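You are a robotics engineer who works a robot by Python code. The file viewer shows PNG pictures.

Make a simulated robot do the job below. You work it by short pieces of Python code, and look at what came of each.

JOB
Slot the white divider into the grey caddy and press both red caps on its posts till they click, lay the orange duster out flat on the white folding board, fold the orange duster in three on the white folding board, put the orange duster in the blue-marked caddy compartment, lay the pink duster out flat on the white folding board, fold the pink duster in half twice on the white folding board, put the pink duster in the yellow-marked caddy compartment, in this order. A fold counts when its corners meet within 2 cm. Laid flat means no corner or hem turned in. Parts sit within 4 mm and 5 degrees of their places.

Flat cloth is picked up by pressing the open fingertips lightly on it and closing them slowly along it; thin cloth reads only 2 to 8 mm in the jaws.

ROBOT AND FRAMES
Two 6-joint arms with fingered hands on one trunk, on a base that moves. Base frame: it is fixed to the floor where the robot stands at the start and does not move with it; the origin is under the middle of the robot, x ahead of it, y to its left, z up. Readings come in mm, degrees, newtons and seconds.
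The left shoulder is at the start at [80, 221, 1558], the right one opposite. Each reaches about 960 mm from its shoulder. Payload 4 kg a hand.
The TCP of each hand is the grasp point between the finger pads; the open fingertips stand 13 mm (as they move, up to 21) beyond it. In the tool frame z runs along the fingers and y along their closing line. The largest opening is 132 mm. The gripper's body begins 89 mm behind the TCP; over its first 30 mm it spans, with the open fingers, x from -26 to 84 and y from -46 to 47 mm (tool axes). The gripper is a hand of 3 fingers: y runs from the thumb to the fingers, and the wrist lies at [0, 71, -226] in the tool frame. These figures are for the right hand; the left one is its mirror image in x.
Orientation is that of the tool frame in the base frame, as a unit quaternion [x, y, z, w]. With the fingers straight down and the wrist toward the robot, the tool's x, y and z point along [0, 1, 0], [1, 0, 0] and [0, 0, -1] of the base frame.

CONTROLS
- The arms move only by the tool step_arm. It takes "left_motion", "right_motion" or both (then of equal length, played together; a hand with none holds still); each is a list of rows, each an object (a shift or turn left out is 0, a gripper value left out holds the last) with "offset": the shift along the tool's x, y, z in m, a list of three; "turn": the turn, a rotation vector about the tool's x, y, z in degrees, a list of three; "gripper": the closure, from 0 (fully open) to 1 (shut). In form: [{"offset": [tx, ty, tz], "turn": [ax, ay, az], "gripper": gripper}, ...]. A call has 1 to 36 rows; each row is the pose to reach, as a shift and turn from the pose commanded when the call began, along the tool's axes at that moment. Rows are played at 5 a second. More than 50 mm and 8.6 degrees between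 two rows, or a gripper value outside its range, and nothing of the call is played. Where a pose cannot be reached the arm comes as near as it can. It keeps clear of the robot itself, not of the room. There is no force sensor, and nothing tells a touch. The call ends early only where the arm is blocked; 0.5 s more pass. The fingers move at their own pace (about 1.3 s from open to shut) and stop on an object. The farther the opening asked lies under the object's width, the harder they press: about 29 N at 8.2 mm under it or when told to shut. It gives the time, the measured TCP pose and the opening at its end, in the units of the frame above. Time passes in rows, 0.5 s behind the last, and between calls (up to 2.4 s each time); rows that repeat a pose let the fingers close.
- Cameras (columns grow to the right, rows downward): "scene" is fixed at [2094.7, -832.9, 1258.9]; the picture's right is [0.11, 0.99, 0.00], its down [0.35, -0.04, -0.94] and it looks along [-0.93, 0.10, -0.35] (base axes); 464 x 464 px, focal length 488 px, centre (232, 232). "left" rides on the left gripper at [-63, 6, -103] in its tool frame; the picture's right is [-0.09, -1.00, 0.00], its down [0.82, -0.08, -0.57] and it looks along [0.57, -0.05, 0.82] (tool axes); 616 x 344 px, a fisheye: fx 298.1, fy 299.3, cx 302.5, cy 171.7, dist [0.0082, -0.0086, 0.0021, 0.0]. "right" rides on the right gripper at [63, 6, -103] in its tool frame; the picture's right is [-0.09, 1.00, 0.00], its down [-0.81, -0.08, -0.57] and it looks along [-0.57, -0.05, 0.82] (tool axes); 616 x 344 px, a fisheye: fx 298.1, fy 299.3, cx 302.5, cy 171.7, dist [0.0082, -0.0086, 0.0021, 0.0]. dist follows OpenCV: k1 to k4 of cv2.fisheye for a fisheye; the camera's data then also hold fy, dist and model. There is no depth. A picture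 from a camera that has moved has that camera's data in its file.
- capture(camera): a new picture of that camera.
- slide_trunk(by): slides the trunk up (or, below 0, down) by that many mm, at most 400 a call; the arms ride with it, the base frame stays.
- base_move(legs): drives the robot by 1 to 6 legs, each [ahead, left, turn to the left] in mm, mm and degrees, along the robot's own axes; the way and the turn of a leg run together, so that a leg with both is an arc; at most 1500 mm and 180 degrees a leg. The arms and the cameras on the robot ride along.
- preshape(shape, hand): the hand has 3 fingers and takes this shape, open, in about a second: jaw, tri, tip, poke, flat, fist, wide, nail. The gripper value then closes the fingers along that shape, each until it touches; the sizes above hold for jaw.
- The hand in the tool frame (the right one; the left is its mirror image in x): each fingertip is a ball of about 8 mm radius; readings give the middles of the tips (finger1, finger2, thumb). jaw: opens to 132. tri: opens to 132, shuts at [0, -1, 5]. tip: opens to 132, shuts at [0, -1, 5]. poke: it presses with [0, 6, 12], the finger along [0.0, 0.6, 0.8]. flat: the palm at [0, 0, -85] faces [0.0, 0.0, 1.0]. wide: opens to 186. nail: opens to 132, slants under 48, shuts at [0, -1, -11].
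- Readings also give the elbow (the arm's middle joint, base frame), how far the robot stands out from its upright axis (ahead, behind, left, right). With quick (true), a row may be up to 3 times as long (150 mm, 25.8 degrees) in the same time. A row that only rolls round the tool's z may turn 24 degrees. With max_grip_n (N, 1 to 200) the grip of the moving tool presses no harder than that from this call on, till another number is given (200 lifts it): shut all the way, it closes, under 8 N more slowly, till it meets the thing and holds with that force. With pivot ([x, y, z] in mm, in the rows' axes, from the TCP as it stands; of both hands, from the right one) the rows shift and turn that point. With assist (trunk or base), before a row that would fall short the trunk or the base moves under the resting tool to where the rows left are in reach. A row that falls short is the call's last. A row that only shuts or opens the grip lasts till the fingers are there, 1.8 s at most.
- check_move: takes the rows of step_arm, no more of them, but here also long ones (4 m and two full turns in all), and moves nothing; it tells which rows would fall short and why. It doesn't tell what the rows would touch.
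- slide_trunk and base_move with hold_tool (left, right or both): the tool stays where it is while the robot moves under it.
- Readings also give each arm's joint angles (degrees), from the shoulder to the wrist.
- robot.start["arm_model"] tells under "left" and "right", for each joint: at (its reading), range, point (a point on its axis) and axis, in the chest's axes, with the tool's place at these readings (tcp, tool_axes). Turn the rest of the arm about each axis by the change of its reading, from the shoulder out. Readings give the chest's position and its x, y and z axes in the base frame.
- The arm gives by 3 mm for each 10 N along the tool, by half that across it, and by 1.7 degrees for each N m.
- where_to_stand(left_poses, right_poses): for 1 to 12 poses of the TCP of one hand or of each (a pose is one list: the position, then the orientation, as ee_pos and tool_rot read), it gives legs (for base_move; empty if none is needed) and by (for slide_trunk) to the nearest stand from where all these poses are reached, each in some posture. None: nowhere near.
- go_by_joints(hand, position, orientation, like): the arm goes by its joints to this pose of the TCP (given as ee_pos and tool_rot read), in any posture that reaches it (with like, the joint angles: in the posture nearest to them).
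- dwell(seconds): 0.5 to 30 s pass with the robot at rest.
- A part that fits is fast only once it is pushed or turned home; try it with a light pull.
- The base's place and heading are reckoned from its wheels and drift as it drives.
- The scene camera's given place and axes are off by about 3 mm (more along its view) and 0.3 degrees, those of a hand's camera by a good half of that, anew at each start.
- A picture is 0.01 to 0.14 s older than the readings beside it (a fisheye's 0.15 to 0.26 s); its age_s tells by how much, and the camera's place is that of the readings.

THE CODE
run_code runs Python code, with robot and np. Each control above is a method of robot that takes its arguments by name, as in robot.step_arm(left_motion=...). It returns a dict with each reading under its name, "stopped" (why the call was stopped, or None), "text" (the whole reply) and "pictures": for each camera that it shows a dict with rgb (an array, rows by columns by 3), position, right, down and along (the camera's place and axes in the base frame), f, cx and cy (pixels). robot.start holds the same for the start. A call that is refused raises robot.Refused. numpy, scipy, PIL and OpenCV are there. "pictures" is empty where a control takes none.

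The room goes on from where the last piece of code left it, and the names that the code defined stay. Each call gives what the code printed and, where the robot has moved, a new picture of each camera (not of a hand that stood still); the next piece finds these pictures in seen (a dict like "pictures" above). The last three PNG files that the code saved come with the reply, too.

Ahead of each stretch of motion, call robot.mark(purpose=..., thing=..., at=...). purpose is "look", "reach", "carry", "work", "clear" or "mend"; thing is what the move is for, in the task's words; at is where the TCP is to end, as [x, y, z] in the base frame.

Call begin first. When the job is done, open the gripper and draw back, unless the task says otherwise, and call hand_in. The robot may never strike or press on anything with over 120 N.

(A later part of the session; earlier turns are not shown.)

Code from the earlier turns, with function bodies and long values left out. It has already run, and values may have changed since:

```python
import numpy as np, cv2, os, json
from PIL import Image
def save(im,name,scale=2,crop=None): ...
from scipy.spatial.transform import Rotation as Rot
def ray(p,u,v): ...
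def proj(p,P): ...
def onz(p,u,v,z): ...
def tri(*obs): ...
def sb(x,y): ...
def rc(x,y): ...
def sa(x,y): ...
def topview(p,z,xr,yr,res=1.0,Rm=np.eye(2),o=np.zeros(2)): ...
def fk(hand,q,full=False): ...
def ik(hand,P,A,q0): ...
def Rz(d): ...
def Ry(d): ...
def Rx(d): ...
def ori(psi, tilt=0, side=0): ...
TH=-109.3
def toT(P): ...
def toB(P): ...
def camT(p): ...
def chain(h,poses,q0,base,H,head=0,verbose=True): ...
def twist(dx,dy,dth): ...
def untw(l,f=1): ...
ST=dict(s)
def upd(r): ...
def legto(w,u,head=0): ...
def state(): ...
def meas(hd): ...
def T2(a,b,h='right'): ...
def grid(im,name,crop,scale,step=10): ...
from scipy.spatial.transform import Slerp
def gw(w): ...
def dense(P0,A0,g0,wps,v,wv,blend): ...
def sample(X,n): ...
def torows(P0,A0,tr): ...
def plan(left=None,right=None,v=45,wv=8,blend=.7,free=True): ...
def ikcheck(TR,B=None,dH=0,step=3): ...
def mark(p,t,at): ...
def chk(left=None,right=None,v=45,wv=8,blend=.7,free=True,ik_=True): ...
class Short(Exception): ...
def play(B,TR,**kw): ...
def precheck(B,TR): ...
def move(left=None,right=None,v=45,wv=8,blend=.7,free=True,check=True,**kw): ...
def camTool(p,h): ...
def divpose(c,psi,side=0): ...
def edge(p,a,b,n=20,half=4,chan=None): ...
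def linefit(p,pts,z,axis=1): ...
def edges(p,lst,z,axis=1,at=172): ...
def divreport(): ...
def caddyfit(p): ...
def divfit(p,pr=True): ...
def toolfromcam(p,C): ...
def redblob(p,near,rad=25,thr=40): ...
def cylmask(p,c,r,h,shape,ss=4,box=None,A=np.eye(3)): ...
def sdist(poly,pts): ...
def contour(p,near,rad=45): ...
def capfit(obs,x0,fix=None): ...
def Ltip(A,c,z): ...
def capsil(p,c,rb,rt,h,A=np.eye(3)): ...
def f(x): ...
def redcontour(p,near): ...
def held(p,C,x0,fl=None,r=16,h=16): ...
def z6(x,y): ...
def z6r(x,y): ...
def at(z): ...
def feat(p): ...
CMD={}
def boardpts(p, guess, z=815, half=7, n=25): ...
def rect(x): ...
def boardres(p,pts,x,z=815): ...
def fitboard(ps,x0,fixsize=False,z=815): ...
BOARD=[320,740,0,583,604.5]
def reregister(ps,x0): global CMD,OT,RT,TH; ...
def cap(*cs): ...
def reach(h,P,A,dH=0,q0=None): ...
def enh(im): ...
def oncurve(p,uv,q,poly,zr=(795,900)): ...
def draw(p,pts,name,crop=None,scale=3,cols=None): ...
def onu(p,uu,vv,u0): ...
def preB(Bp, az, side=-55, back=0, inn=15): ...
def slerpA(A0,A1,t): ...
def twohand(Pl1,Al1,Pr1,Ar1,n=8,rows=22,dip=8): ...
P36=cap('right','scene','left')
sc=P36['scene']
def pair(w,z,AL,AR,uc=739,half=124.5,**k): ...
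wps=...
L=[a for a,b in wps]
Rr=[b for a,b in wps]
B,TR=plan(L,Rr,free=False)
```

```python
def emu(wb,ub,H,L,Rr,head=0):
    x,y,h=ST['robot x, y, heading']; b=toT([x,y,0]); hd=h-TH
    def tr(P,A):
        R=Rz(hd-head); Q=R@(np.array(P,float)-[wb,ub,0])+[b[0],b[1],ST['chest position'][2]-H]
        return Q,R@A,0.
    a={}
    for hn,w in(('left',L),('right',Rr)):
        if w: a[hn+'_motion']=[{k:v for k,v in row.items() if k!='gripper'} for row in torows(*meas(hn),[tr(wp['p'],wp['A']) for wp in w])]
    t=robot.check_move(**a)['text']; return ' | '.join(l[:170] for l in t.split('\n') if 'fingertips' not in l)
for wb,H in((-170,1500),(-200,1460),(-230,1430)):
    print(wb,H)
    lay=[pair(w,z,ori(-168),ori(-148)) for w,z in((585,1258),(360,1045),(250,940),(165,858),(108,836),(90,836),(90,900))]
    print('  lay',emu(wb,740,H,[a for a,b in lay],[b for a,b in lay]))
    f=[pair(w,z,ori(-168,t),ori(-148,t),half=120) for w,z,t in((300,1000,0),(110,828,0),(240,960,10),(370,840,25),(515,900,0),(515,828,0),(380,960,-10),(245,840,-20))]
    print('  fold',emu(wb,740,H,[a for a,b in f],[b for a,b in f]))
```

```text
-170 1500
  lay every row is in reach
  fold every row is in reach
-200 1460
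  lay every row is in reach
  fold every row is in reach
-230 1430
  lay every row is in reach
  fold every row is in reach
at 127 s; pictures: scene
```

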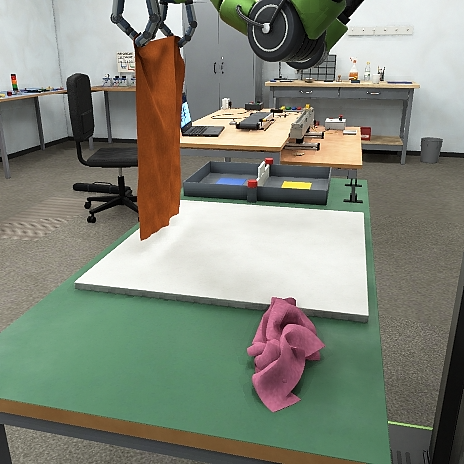

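```python
mark('carry','orange duster',[450,730,1275])
leg=legto(-185,740,0); print(leg)
r=upd(robot.base_move(legs=[leg])); CMD={}
robot.dwell(seconds=0.5)
P37=cap('right','left','scene')
print(fitboard([P37['left']],BOARD,True)); print(fitboard([P37['right']],BOARD,True)); print(fitboard([P37['left'],P37['right']],BOARD,True))
state()
```

```text
[-68.61880484172676, -133.0290260296656, -0.26667775381415026]
(array([318.1, 746.3,   0.3, 583. , 604.5]), np.float64(0.17570991450516815), [[10, 15, 0, 11]])
(array([322.6, 743.9,  -0. , 583. , 604.5]), np.float64(0.27279072561755646), [[16, 17, 14, 10]])
(array([321.2, 744.4,  -0.2, 583. , 604.5]), np.float64(0.37546246509798487), [[10, 15, 0, 11], [17, 18, 14, 10]])
t 129.4 base [-183.   735.9] 0.1 H 1558.5
left [ 450.5  725.1 1275. ] y [-0.99, -0.14, -0.0] z [0.002, -0.001, -1.0] psi -172.2 w 6.1 [-26.8, 38.9, 0.0, 95.6, -21.7, -98.8, -155.8]
right [ 450.7  480.5 1273.8] y [-0.94, -0.33, 0.0] z [-0.003, 0.001, -1.0] psi -160.5 w 4.6 [7.0, 33.2, 0.0, 106.6, 17.2, -102.3, 162.7]
at 130 s; pictures: scene, right, left
```

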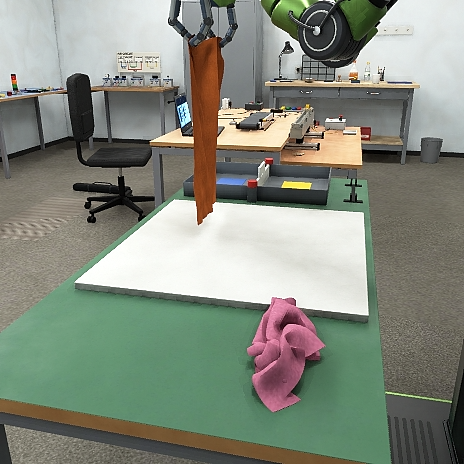

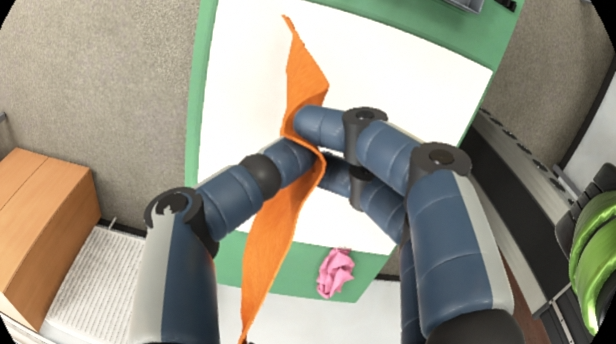

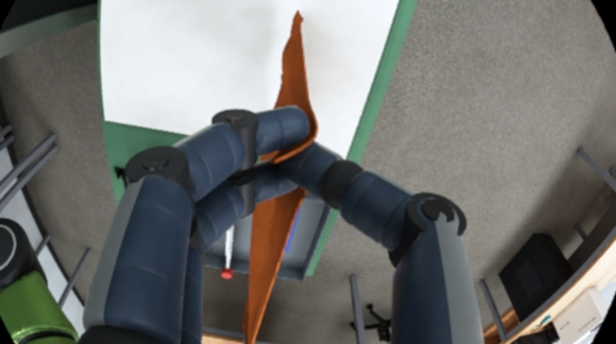

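```python
reregister([P37['left'],P37['right']],[321,744,0])
kw=dict(half=126)
wps=[pair(585,1268,ori(-166),ori(-148),v=24,**kw),pair(578,1252,ori(-166),ori(-148),v=12,**kw),pair(545,1225,ori(-166),ori(-148),v=16,**kw),pair(360,1048,ori(-168),ori(-148),v=28,**kw),pair(170,862,ori(-172),ori(-148),v=28,**kw),pair(110,836,ori(-172),ori(-148),v=15,**kw)]
L=[a for a,b in wps];Rr=[b for a,b in wps]
mark('work','orange duster',[110,865,836])
r=move(L,Rr)
P38=cap('right','left','scene')
grid(P38['scene']['rgb'],'a.png',(60,160,400,330),4,20)
```

```text
board seen at [321.16, 744.44, -0.18] 0.37 [[10, 15, 0, 11], [17, 18, 14, 10]]
  left at [110.3 864.9 836.9] err [ 0.3 -0.1  0.9] rot [ 0.2 -0.2 -0. ] w 6.0 H 1557.2 t 139.5
  right at [109.7 611.9 836.3] err [-0.3 -1.1  0.3] rot [ 0.  -0.3  0.2] w 4.6 H 1557.2 t 139.5
at 140 s; pictures: scene, right, left, a.png
```

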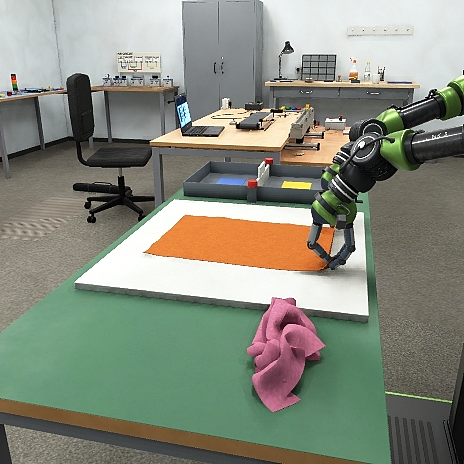

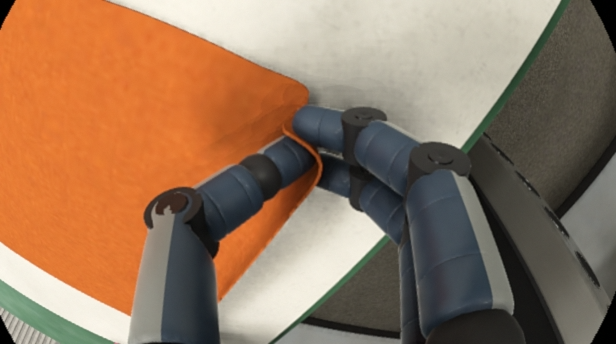

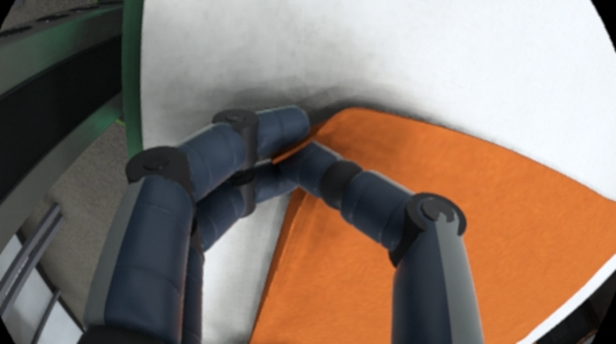

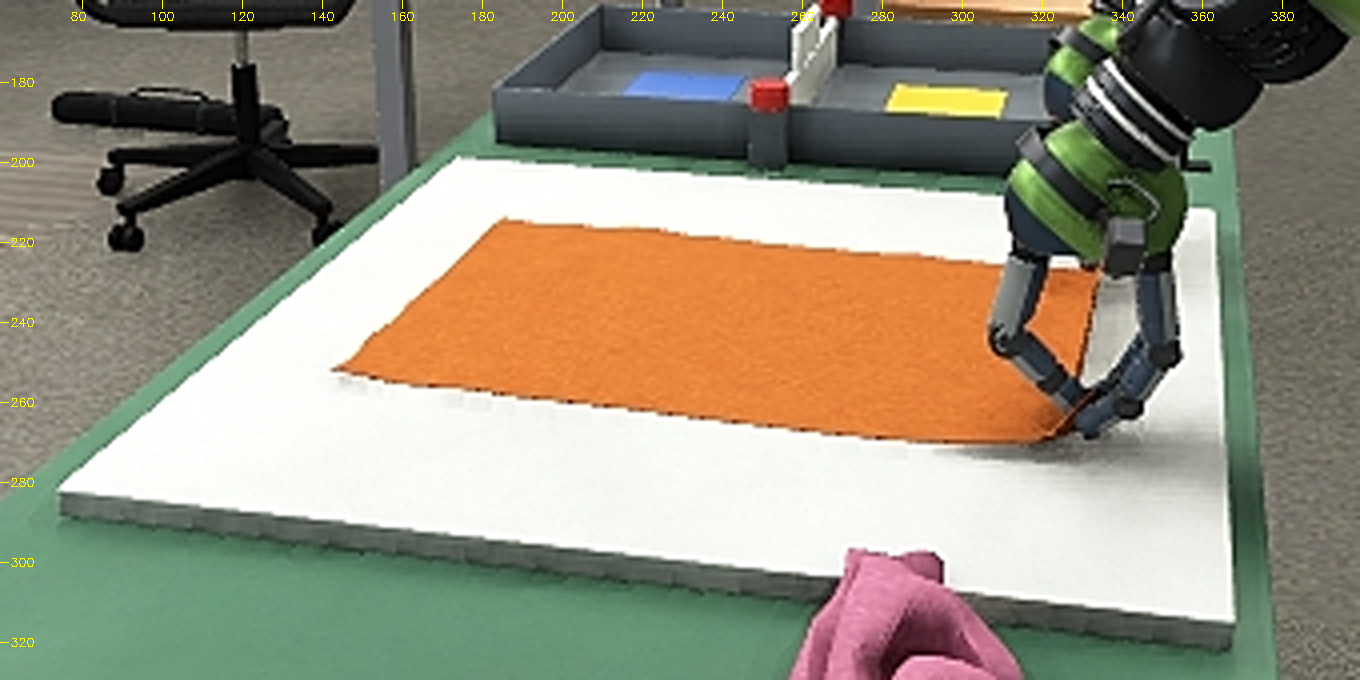

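```python
Pl,Al=CMD['left']; Pr,Ar=CMD['right']
mark('clear','orange duster',[100,865,900])
def rel(P,d): return [dict(g=gw(22),n=2),dict(p=P+np.array(d)*.7+[0,0,2],g=gw(44),n=3),dict(p=P+np.array(d)+[0,0,20],n=2),dict(p=P+np.array(d)*.5+[0,0,70],v=22)]
r=move(rel(Pl,[-16,2,0]),rel(Pr,[-15,-6,0]),free=False,blend=.4)
P39=cap('right','left','scene')
grid(P39['scene']['rgb'],'a.png',(60,160,400,330),4,20)
def tv(p,z=817,wr=(0,640),ur=(420,1060),res=.6):
    # top view: far side up, robot's left on the left
    ws=np.arange(wr[1],wr[0],-res); us=np.arange(ur[1],ur[0],-res); U,W=np.meshgrid(us,ws)
    X=np.stack([W,U,np.full(W.shape,float(z))],-1); uv=proj(p,X).astype(np.float32)
    im=cv2.remap(p['rgb'],uv[...,0],uv[...,1],cv2.INTER_CUBIC); im[((X-p['position'])@p['along'])<-50]=0
    for w in range((wr[0]//50+1)*50,wr[1],50):
        y=int((wr[1]-w)/res); cv2.line(im,(0,y),(10,y),(0,0,255),1); cv2.putText(im,str(w),(12,y+4),0,.4,(0,0,255),1)
    for u in range((ur[0]//50+1)*50,ur[1],50):
        x=int((ur[1]-u)/res); cv2.line(im,(x,0),(x,10),(0,0,255),1); cv2.putText(im,str(u),(x-12,22),0,.4,(0,0,255),1)
    return im
Image.fromarray(tv(P39['scene'])).save('b.png')
Image.fromarray(np.hstack([tv(P39['left'],res=.9),tv(P39['right'],res=.9)])).save('c.png')
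```

```text
left at [101.8 866.4 906.4] err [-0.2  0.4  0.4] rot [ 0.3 -0.1 -0. ] w 42.3 H 1557.2 t 144.3
  right at [103.1 607.  905.2] err [ 0.6 -3.  -0.8] rot [ 0.1 -0.2  0.2] w 41.9 H 1557.2 t 144.3
at 144 s; pictures: scene, right, left, a.png, b.png, c.png
```

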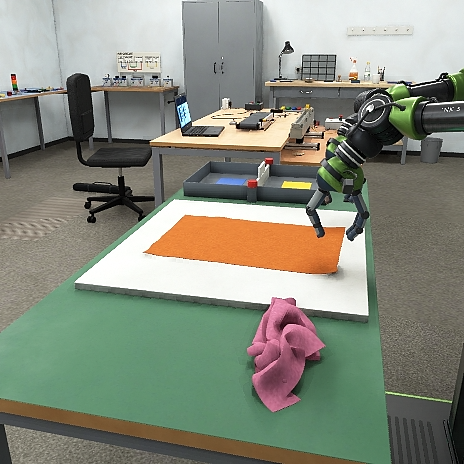

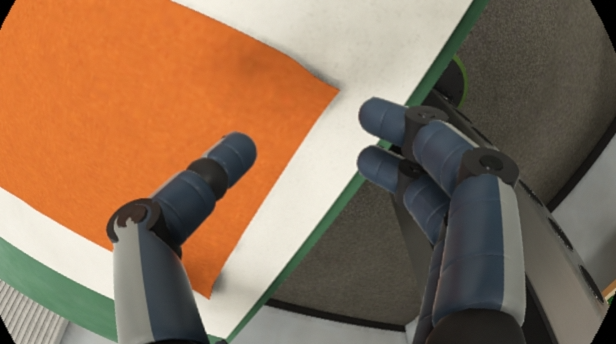

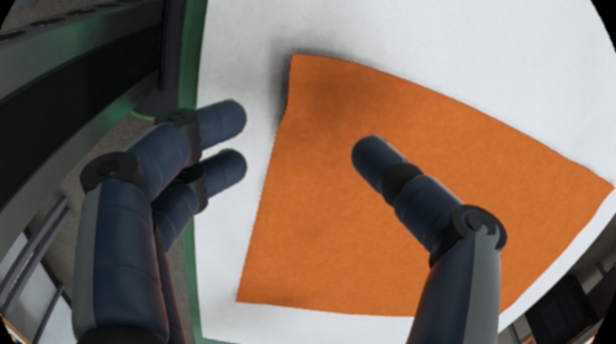

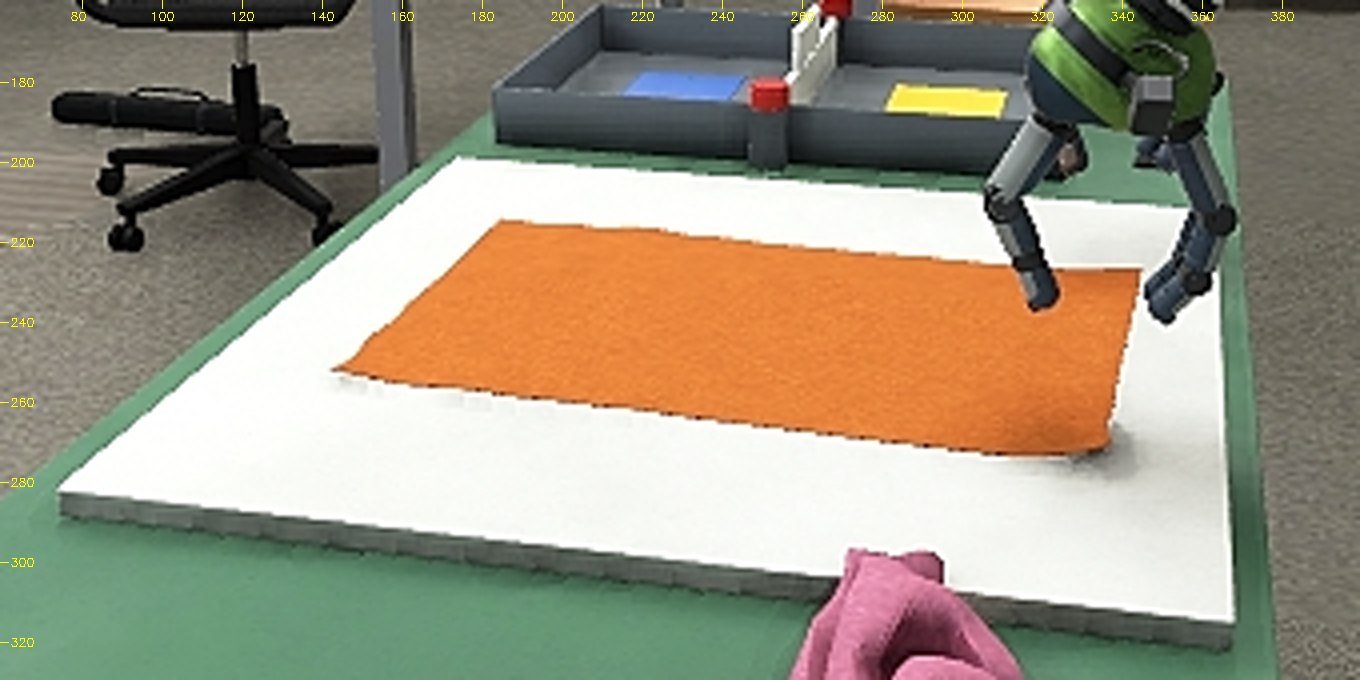

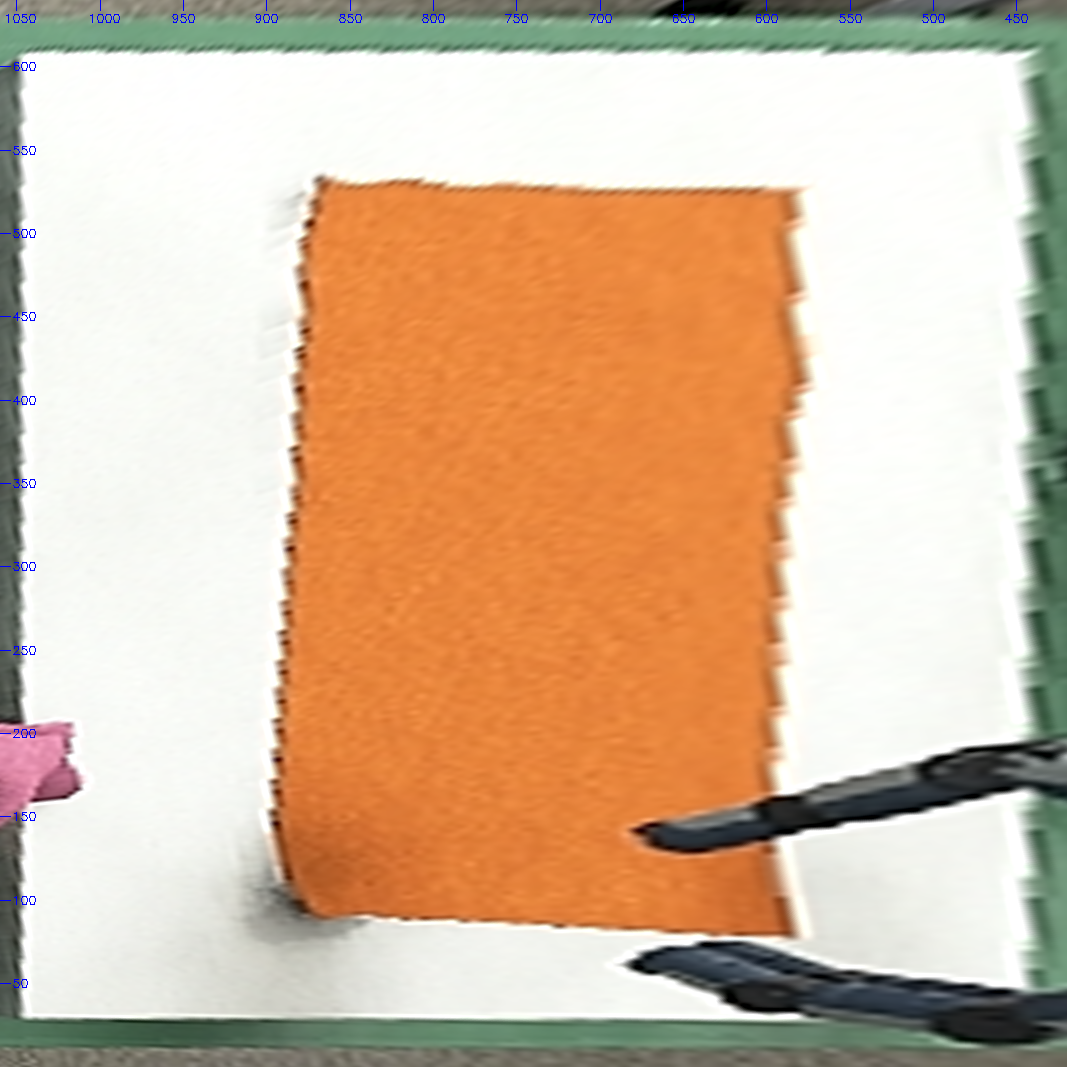

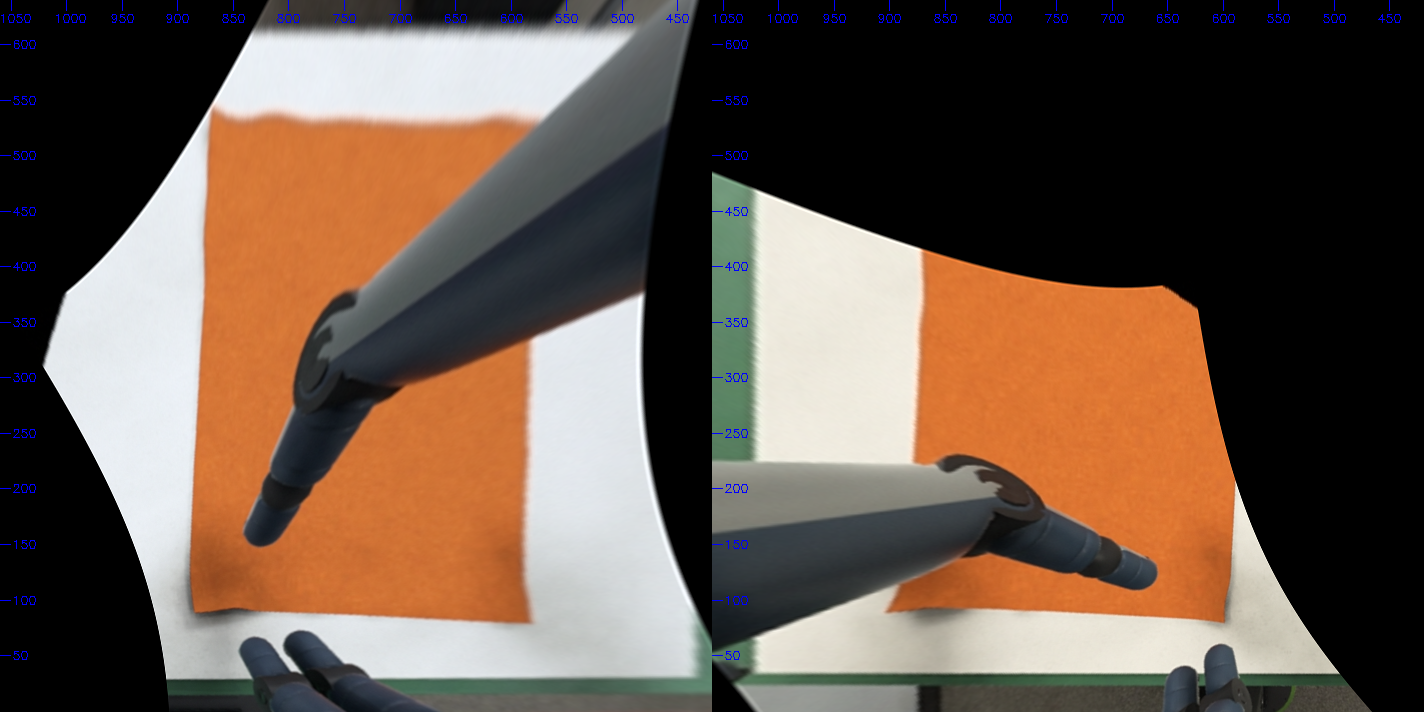

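```python
l,rr_,sc=P39['left'],P39['right'],P39['scene']
print('A',tri((l,292.8,54),(rr_,209.5,298.5)))
print('B',tri((l,236.5,301.3),(rr_,339.5,91)),tri((l,236.5,301.3),(rr_,339.5,91),(sc,344.7,226.5)))
print('D',tri((l,614,186),(sc,142,251.5)))
print('C',onz(sc,184.5,214.3,818),onz(sc,184.5,214.3,820))
def clothmask(p,col):
    im=p['rgb'].astype(float); R,G,Bl=im[...,0],im[...,1],im[...,2]
    return ((R-Bl)/(R+Bl+20) if col=='o' else (R-G)/(R+G+20)*2.2)
def outline(p,col,z=818,thr=.3,near=None):
    up=cv2.resize(clothmask(p,col).astype(np.float32),None,fx=4,fy=4,interpolation=cv2.INTER_LINEAR)
    cs,_=cv2.findContours((up>thr).astype(np.uint8),cv2.RETR_EXTERNAL,cv2.CHAIN_APPROX_NONE)
    cs=[(c[:,0,:]+.5)/4-.5 for c in cs if len(c)>300]
    c=max(cs,key=len) if near is None else min(cs,key=lambda c:np.linalg.norm(c.mean(0)-proj(p,np.array(near,float))))
    return np.array([onz(p,u,v,z) for u,v in c[::4]])
for nm,q in(('scene',sc),('left',l),('right',rr_)):
    X=outline(q,'o',818,near=[300,740,818] if nm=='scene' else None)
    print(nm,'left hem',[(w,round(X[(abs(X[:,0]-w)<8)&(X[:,1]>800),1].max(),1)) for w in(150,250,350,450,500) if ((abs(X[:,0]-w)<8)&(X[:,1]>800)).any()])
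    print(nm,'right hem',[(w,round(X[(abs(X[:,0]-w)<8)&(X[:,1]<700),1].min(),1)) for w in(150,250,350,450,500) if ((abs(X[:,0]-w)<8)&(X[:,1]<700)).any()])
    print(nm,'near',[(u,round(X[(abs(X[:,1]-u)<8),0].min(),1)) for u in(620,700,780,860) if (abs(X[:,1]-u)<8).any()],'far',[(u,round(X[(abs(X[:,1]-u)<8),0].max(),1)) for u in(620,700,780,850) if (abs(X[:,1]-u)<8).any()])
```

```text
A (array([ 90. , 886.7, 824.8]), [0.4, 0.4])
B (array([ 81.4, 597.8, 825.2]), [0.3, 0.3]) (array([ 80.3, 598. , 823.8]), [1.6, 1.0, 2.1])
D (array([533.8, 871.7, 819.1]), [0.3, 0.3])
C [526.2 584.5 818. ] [524.2 590.2 820. ]
scene left hem [(150, np.float64(899.1)), (250, np.float64(893.3)), (350, np.float64(884.8)), (450, np.float64(879.5)), (500, np.float64(879.6))]
scene right hem [(150, np.float64(607.9)), (250, np.float64(596.2)), (350, np.float64(591.5)), (450, np.float64(588.3)), (500, np.float64(589.2))]
scene near [(620, np.float64(78.7)), (700, np.float64(83.8)), (780, np.float64(87.6)), (860, np.float64(89.7))] far [(620, np.float64(525.9)), (700, np.float64(525.1)), (780, np.float64(526.8)), (850, np.float64(528.7))]
left left hem [(150, np.float64(889.0)), (250, np.float64(883.9)), (350, np.float64(878.2)), (450, np.float64(875.3)), (500, np.float64(873.1))]
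left right hem [(150, np.float64(592.5)), (250, np.float64(589.5)), (450, np.float64(654.3)), (500, np.float64(602.6))]
left near [(620, np.float64(81.0)), (700, np.float64(85.3)), (780, np.float64(88.7)), (860, np.float64(90.0))] far [(620, np.float64(529.3)), (700, np.float64(525.2)), (780, np.float64(527.6)), (850, np.float64(531.0))]
right left hem [(150, np.float64(816.5)), (250, np.float64(875.1)), (350, np.float64(870.8))]
right right hem [(150, np.float64(591.9)), (250, np.float64(599.1)), (350, np.float64(619.9))]
right near [(620, np.float64(82.0)), (700, np.float64(87.4)), (780, np.float64(91.2)), (860, np.float64(92.6))] far [(620, np.float64(366.4)), (700, np.float64(380.5)), (780, np.float64(392.3)), (850, np.float64(410.7))]
at 144 s; pictures: none, as the robot has not moved
```

```python
def pinchpose(thumb,psi,z,op=27,tilt=0):
    A=ori(psi,tilt); y=A[:,1].copy(); y[2]=0; y/=np.linalg.norm(y)
    return np.r_[thumb,z]+y*(op/2+8.5),A,y
PLp,ALp,yL=pinchpose([116,869],-178,827.5); PRp,ARp,yR=pinchpose([106,617],-150,827.5)
def down(P,A,op=27,h=25): return [dict(p=P+[0,0,h],A=A,g=gw(op+1),v=20),dict(p=P+[0,0,6],v=9),dict(p=P,v=3.5)]
mark('reach','orange duster',PLp)
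r=move(down(PLp,ALp),down(PRp,ARp),free=False,blend=.4)
P40=cap('right','left'); print(ST['left_fingertips'],ST['right_fingertips'])
def two(P,name,crop=(170,40,450,260),sc=2.7):
    ims=[cv2.resize(P[h]['rgb'][crop[1]:crop[3],crop[0]:crop[2]],None,fx=sc,fy=sc,interpolation=cv2.INTER_CUBIC) for h in('left','right') if h in P]
    Image.fromarray(np.hstack(ims)).save(name)
two(P40,'a.png')
```

```text
left at [ 93.9 866.9 830.9] err [-0.1 -1.3  3.4] rot [ 0.1 -0.3  0. ] w 27.9 H 1558.8 t 146.5
  right at [ 90.1 602.7 830.6] err [ 3.1 -3.3  3.1] rot [ 0.2 -0.6  0.1] w 28.3 H 1558.8 t 146.5
[[-12.1, 22.3, 5.0], [11.9, 21.8, 5.0], [0.4, -22.6, 3.5]] [[12.6, 21.6, 4.5], [-12.2, 22.4, 5.7], [-0.3, -21.9, 4.7]]
at 146 s; pictures: scene, right, left, a.png
```

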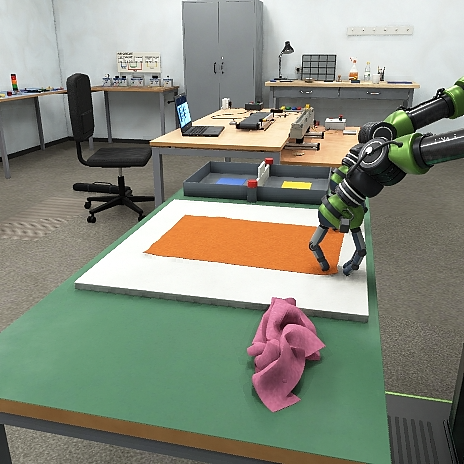

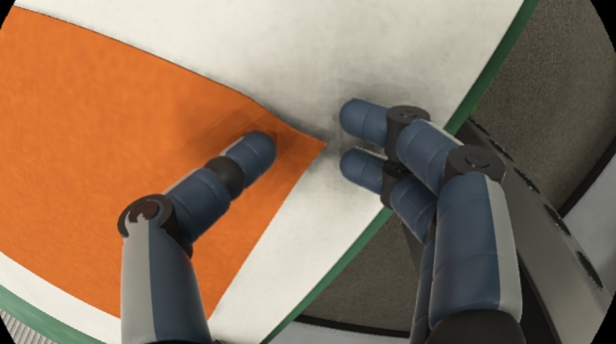

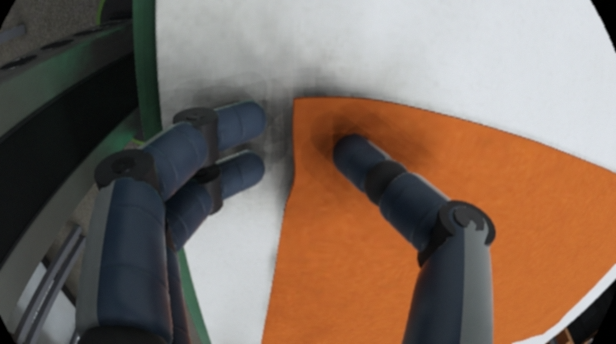

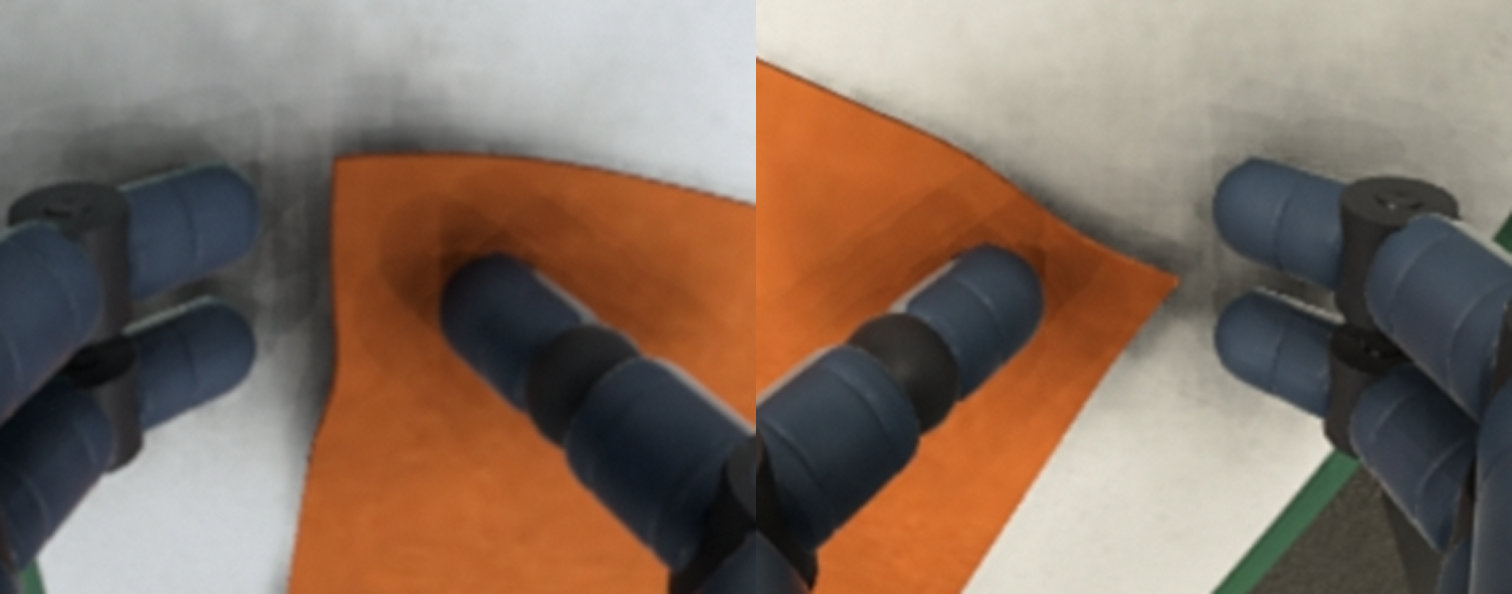

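```python
def shut(P,y,shift=14,dz=1): return [dict(p=P-y*shift+[0,0,dz],g=gw(3),n=8),dict(g=1,n=1.5),dict(n=1.5)]
r=move(shut(PLp,yL),shut(PRp,yR),free=False,blend=0)
P41=cap('right','left'); print(ST['left_fingertips'],ST['right_fingertips'])
two(P41,'a.png')
```

```text
left at [107.1 868.5 829.2] err [-0.9 -0.3  0.7] rot [0.2 0.  0. ] w 4.5 H 1558.0 t 149.2
  right at [100.5 608.4 828.8] err [ 1.4 -4.6  0.3] rot [-0.1 -0.2  0.2] w 3.1 H 1558.0 t 149.2
[[-12.0, 5.9, 2.7], [11.3, 5.6, 3.0], [0.1, -1.1, 0.3]] [[11.7, 1.3, 2.3], [-11.6, 6.5, 3.6], [0.7, -0.3, -1.2]]
at 149 s; pictures: scene, right, left, a.png
```

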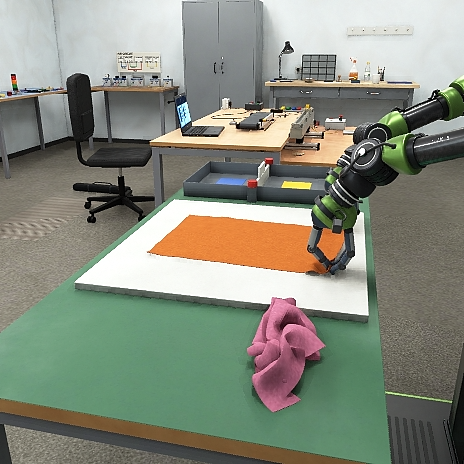

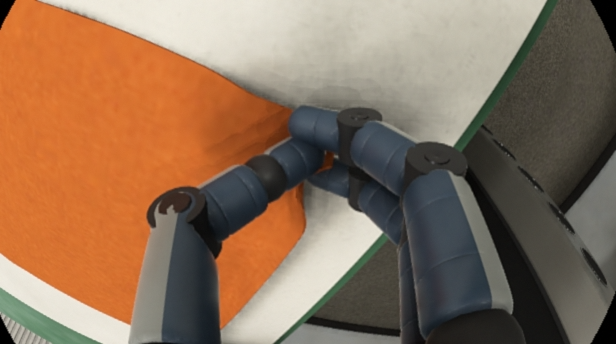

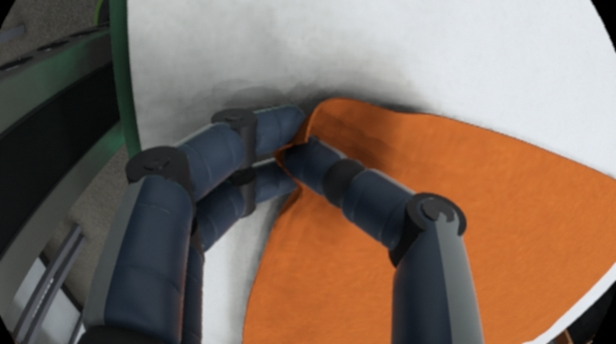

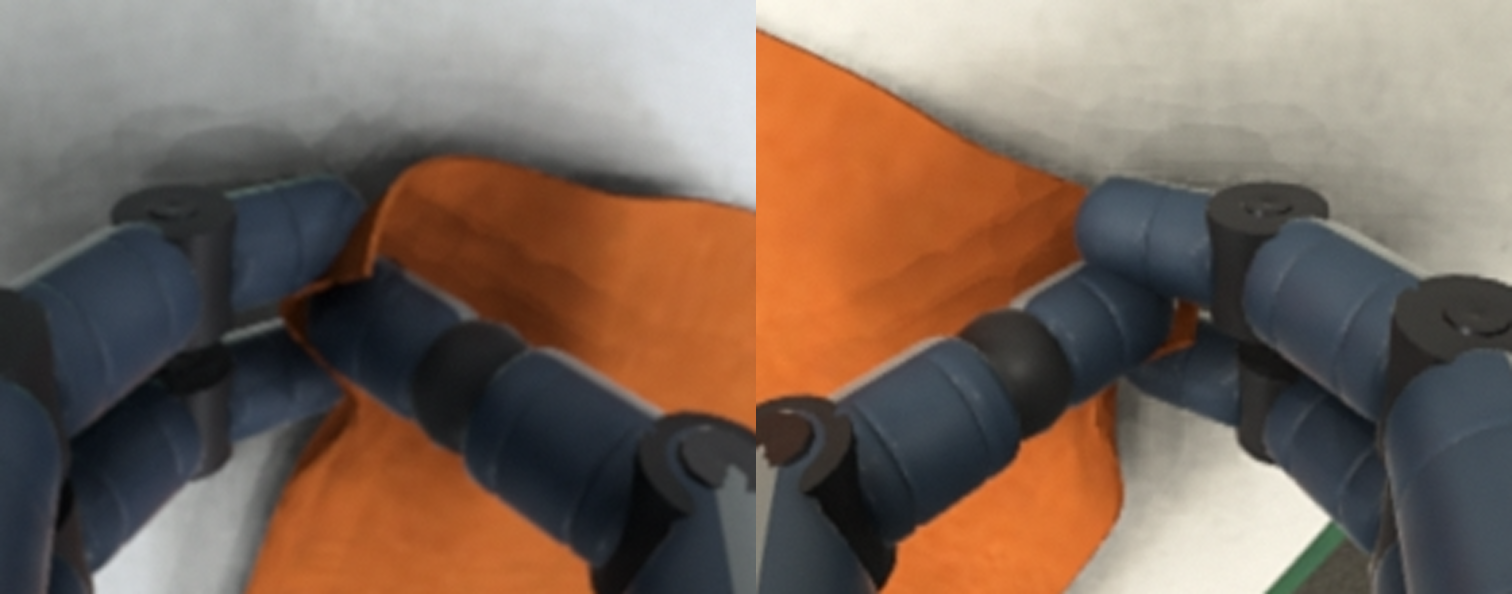

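```python
Pl,Al=CMD['left']; Pr,Ar=CMD['right']
mark('work','orange duster',[370,860,840])
r=move([dict(p=Pl+[3,0,20],v=10),dict(p=Pl+[15,0,50],v=15)],[dict(p=Pr+[3,0,20],v=10),dict(p=Pr+[15,0,50],v=15)],free=False,blend=.3)
P42=cap('right','left','scene'); print(ST['left_fingertips'],ST['right_fingertips'])
two(P42,'a.png')
grid(P42['scene']['rgb'],'b.png',(120,180,400,300),5,20)
```

```text
left at [123.6 868.3 880.4] err [ 0.6 -0.5  1.9] rot [0.2 0.  0. ] w 4.5 H 1558.0 t 151.0
  right at [114.9 609.3 876.3] err [ 0.8 -3.7 -2.2] rot [-0.1 -0.2  0.2] w 3.1 H 1558.0 t 151.0
[[-12.0, 5.9, 2.7], [11.3, 5.6, 3.0], [0.1, -1.1, 0.3]] [[11.7, 1.3, 2.3], [-11.6, 6.5, 3.6], [0.7, -0.3, -1.2]]
at 151 s; pictures: scene, right, left, a.png, b.png
```

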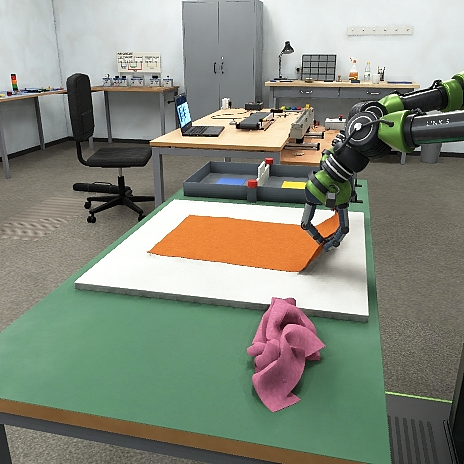

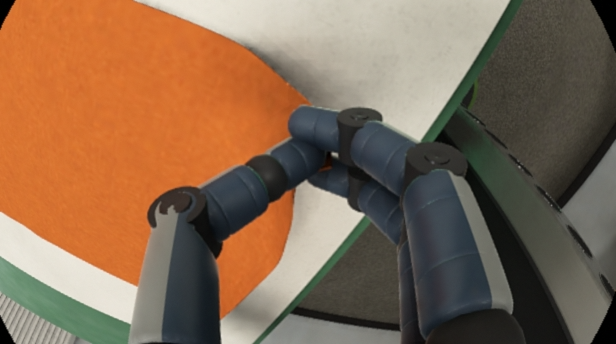

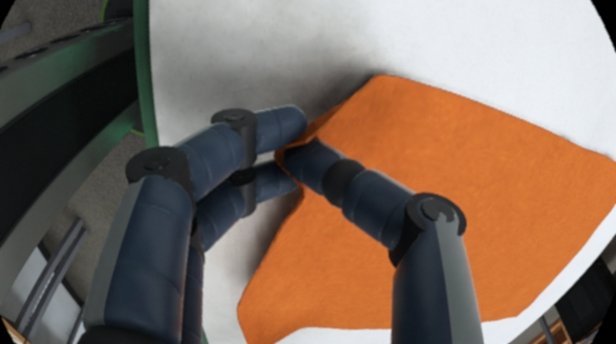

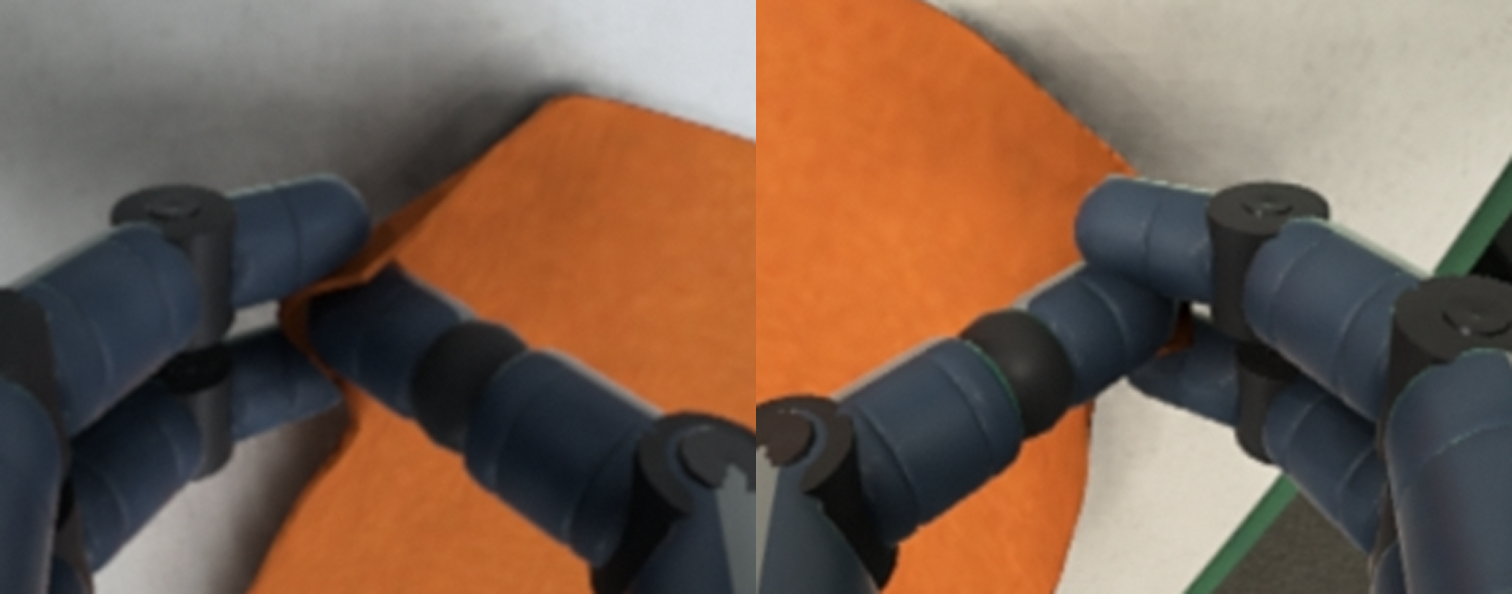

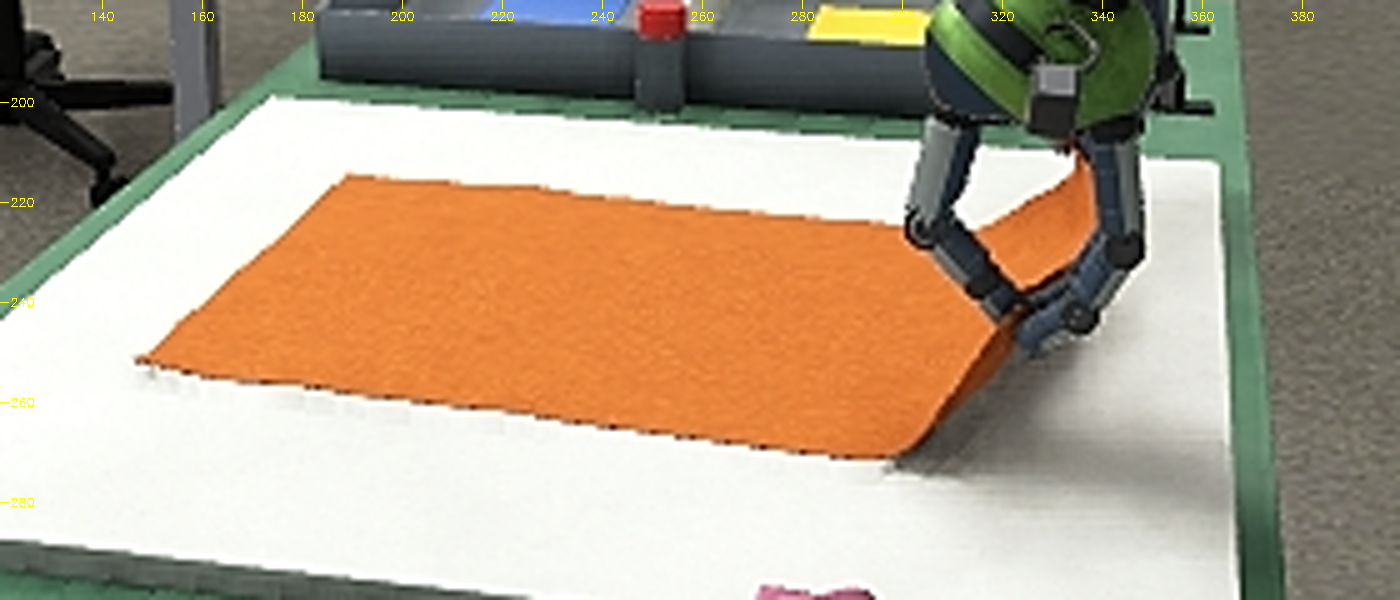

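```python
sc=P42['scene']; print(onz(sc,146.5,251.3,819),onz(sc,189,214.4,819))
X=outline(sc,'o',818,near=[300,740,818]); print([(u,round(X[(abs(X[:,1]-u)<8),0].max(),1)) for u in(620,700,780,850)])
def arc(P0,P1,h,n=6):
    out=[]
    for t in np.arange(1,n+1)/n:
        p=np.array(P0)*(1-t)+np.array(P1)*t; out.append(p)
    return out
prof=[(168,925,.2),(226,943,.45),(288,919,.75),(338,870,.95),(357,838,1)]
L=[dict(p=[w,868.5+(859-868.5)*f,z],v=20) for w,z,f in prof]
Rr=[dict(p=[w-9,607+(596.5-607)*f+2,z],v=20) for w,z,f in prof]
L[-1]['v']=Rr[-1]['v']=10
r=move(L,Rr,free=False,blend=.6)
P43=cap('right','left','scene')
grid(P43['scene']['rgb'],'b.png',(120,180,400,300),5,20)
Image.fromarray(np.hstack([tv(P43['left'],820,(180,580),(540,940),res=.55),tv(P43['right'],820,(180,580),(540,940),res=.55)])).save('c.png')
```

```text
[524.6 867.3 819. ] [512.4 585.2 819. ]
[(620, np.float64(515.1)), (700, np.float64(515.5)), (780, np.float64(518.9)), (850, np.float64(521.3))]
  left at [356.7 858.  838.5] err [-0.3 -1.   0.5] rot [0.2 0.  0. ] w 4.5 H 1557.9 t 156.5
  right at [348.1 595.7 838. ] err [ 0.1 -2.8  0. ] rot [ 0.2 -0.1  0.1] w 3.1 H 1557.9 t 156.5
at 157 s; pictures: scene, right, left, b.png, c.png
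```

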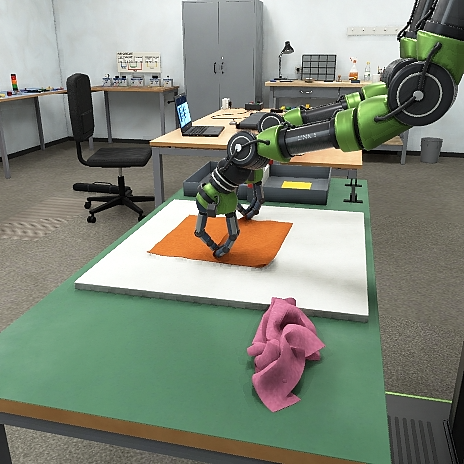

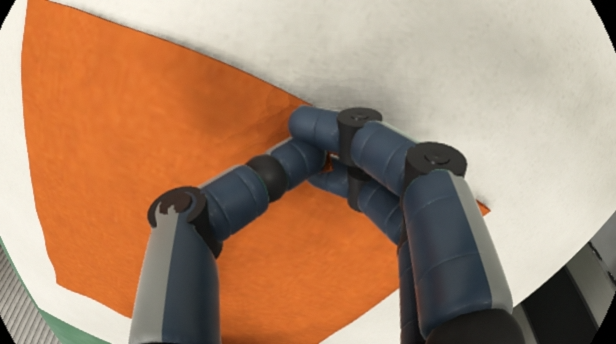

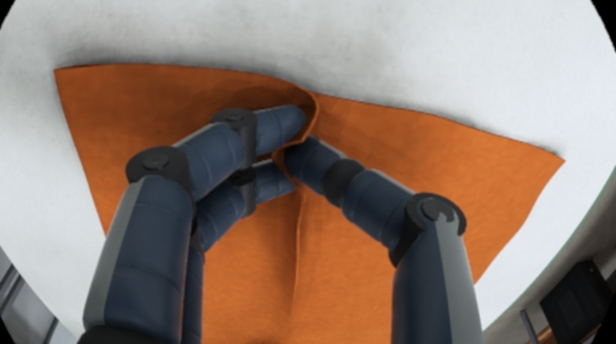

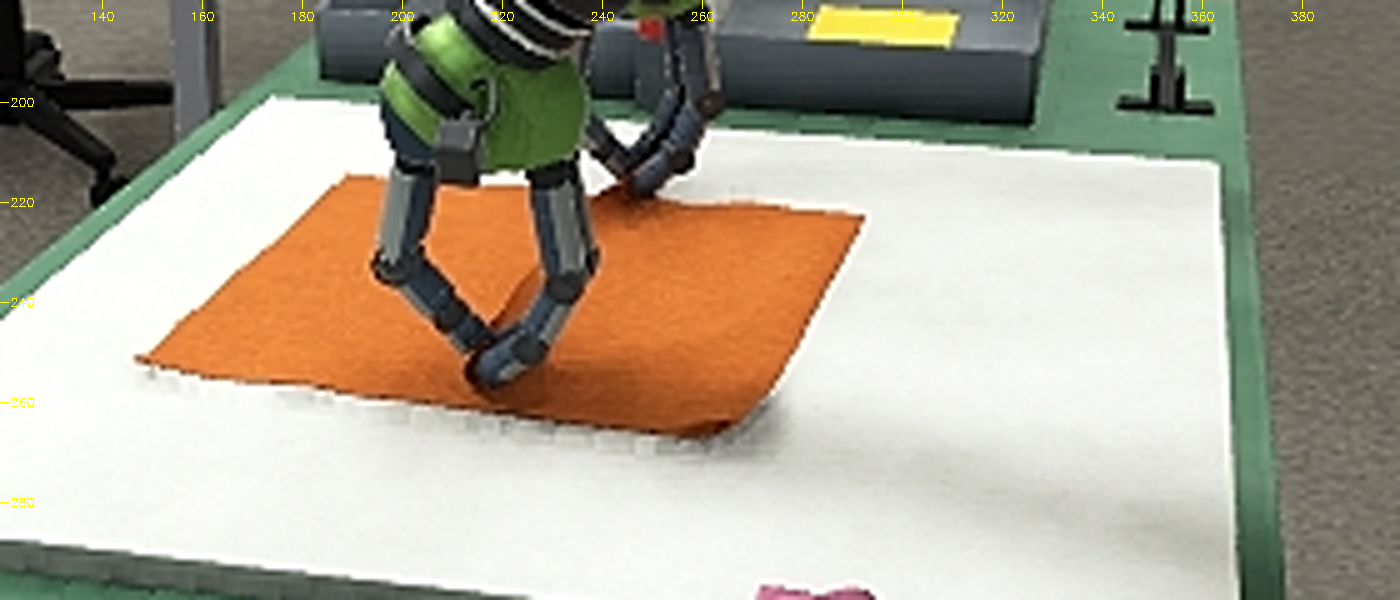

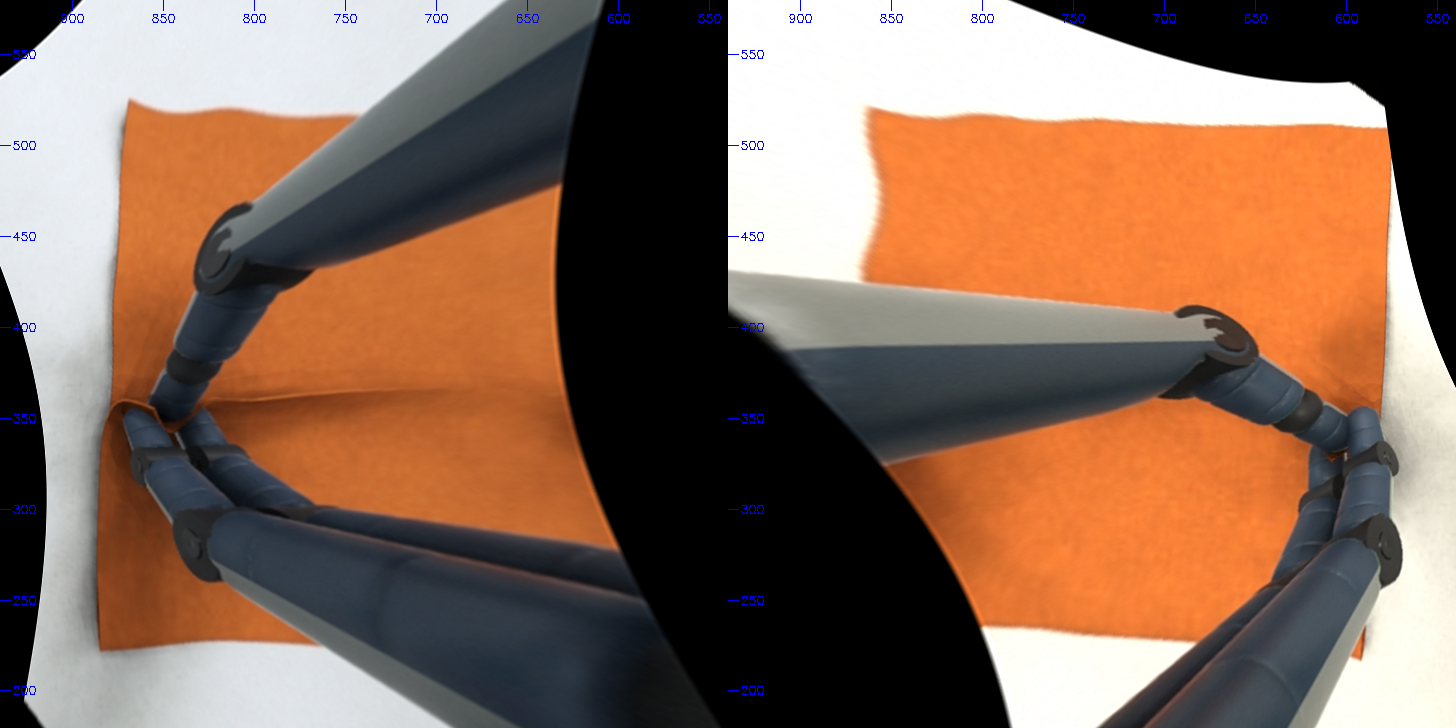

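```python
Pl,Al=CMD['left']; Pr,Ar=CMD['right']
mark('clear','orange duster',[490,850,930])
def rel2(P,P2,A2,op=37): return [dict(g=gw(16),n=2),dict(p=P+[6,0,2],g=gw(36),n=3),dict(p=P+[12,0,25],n=2),dict(p=P2,A=A2,g=gw(op),v=28)]
r=move(rel2(Pl,[492,850,930],ori(-175)),rel2(Pr,[484,605,930],ori(-160)),free=False,blend=.4)
P44=cap('right','left','scene')
grid(P44['scene']['rgb'],'b.png',(120,180,400,300),5,20)
Image.fromarray(np.hstack([tv(P44['left'],820,(180,580),(540,940),res=.55),tv(P44['right'],820,(180,580),(540,940),res=.55)])).save('c.png')
```

```text
left at [493.4 849.1 930.5] err [ 1.4 -0.9  0.5] rot [ 0.2  0.3 -0.3] w 36.5 H 1558.6 t 160.5
  right at [484.3 602.1 930.6] err [ 0.3 -2.9  0.6] rot [-0.   0.1  0.3] w 37.0 H 1558.6 t 160.5
at 161 s; pictures: scene, right, left, b.png, c.png
```

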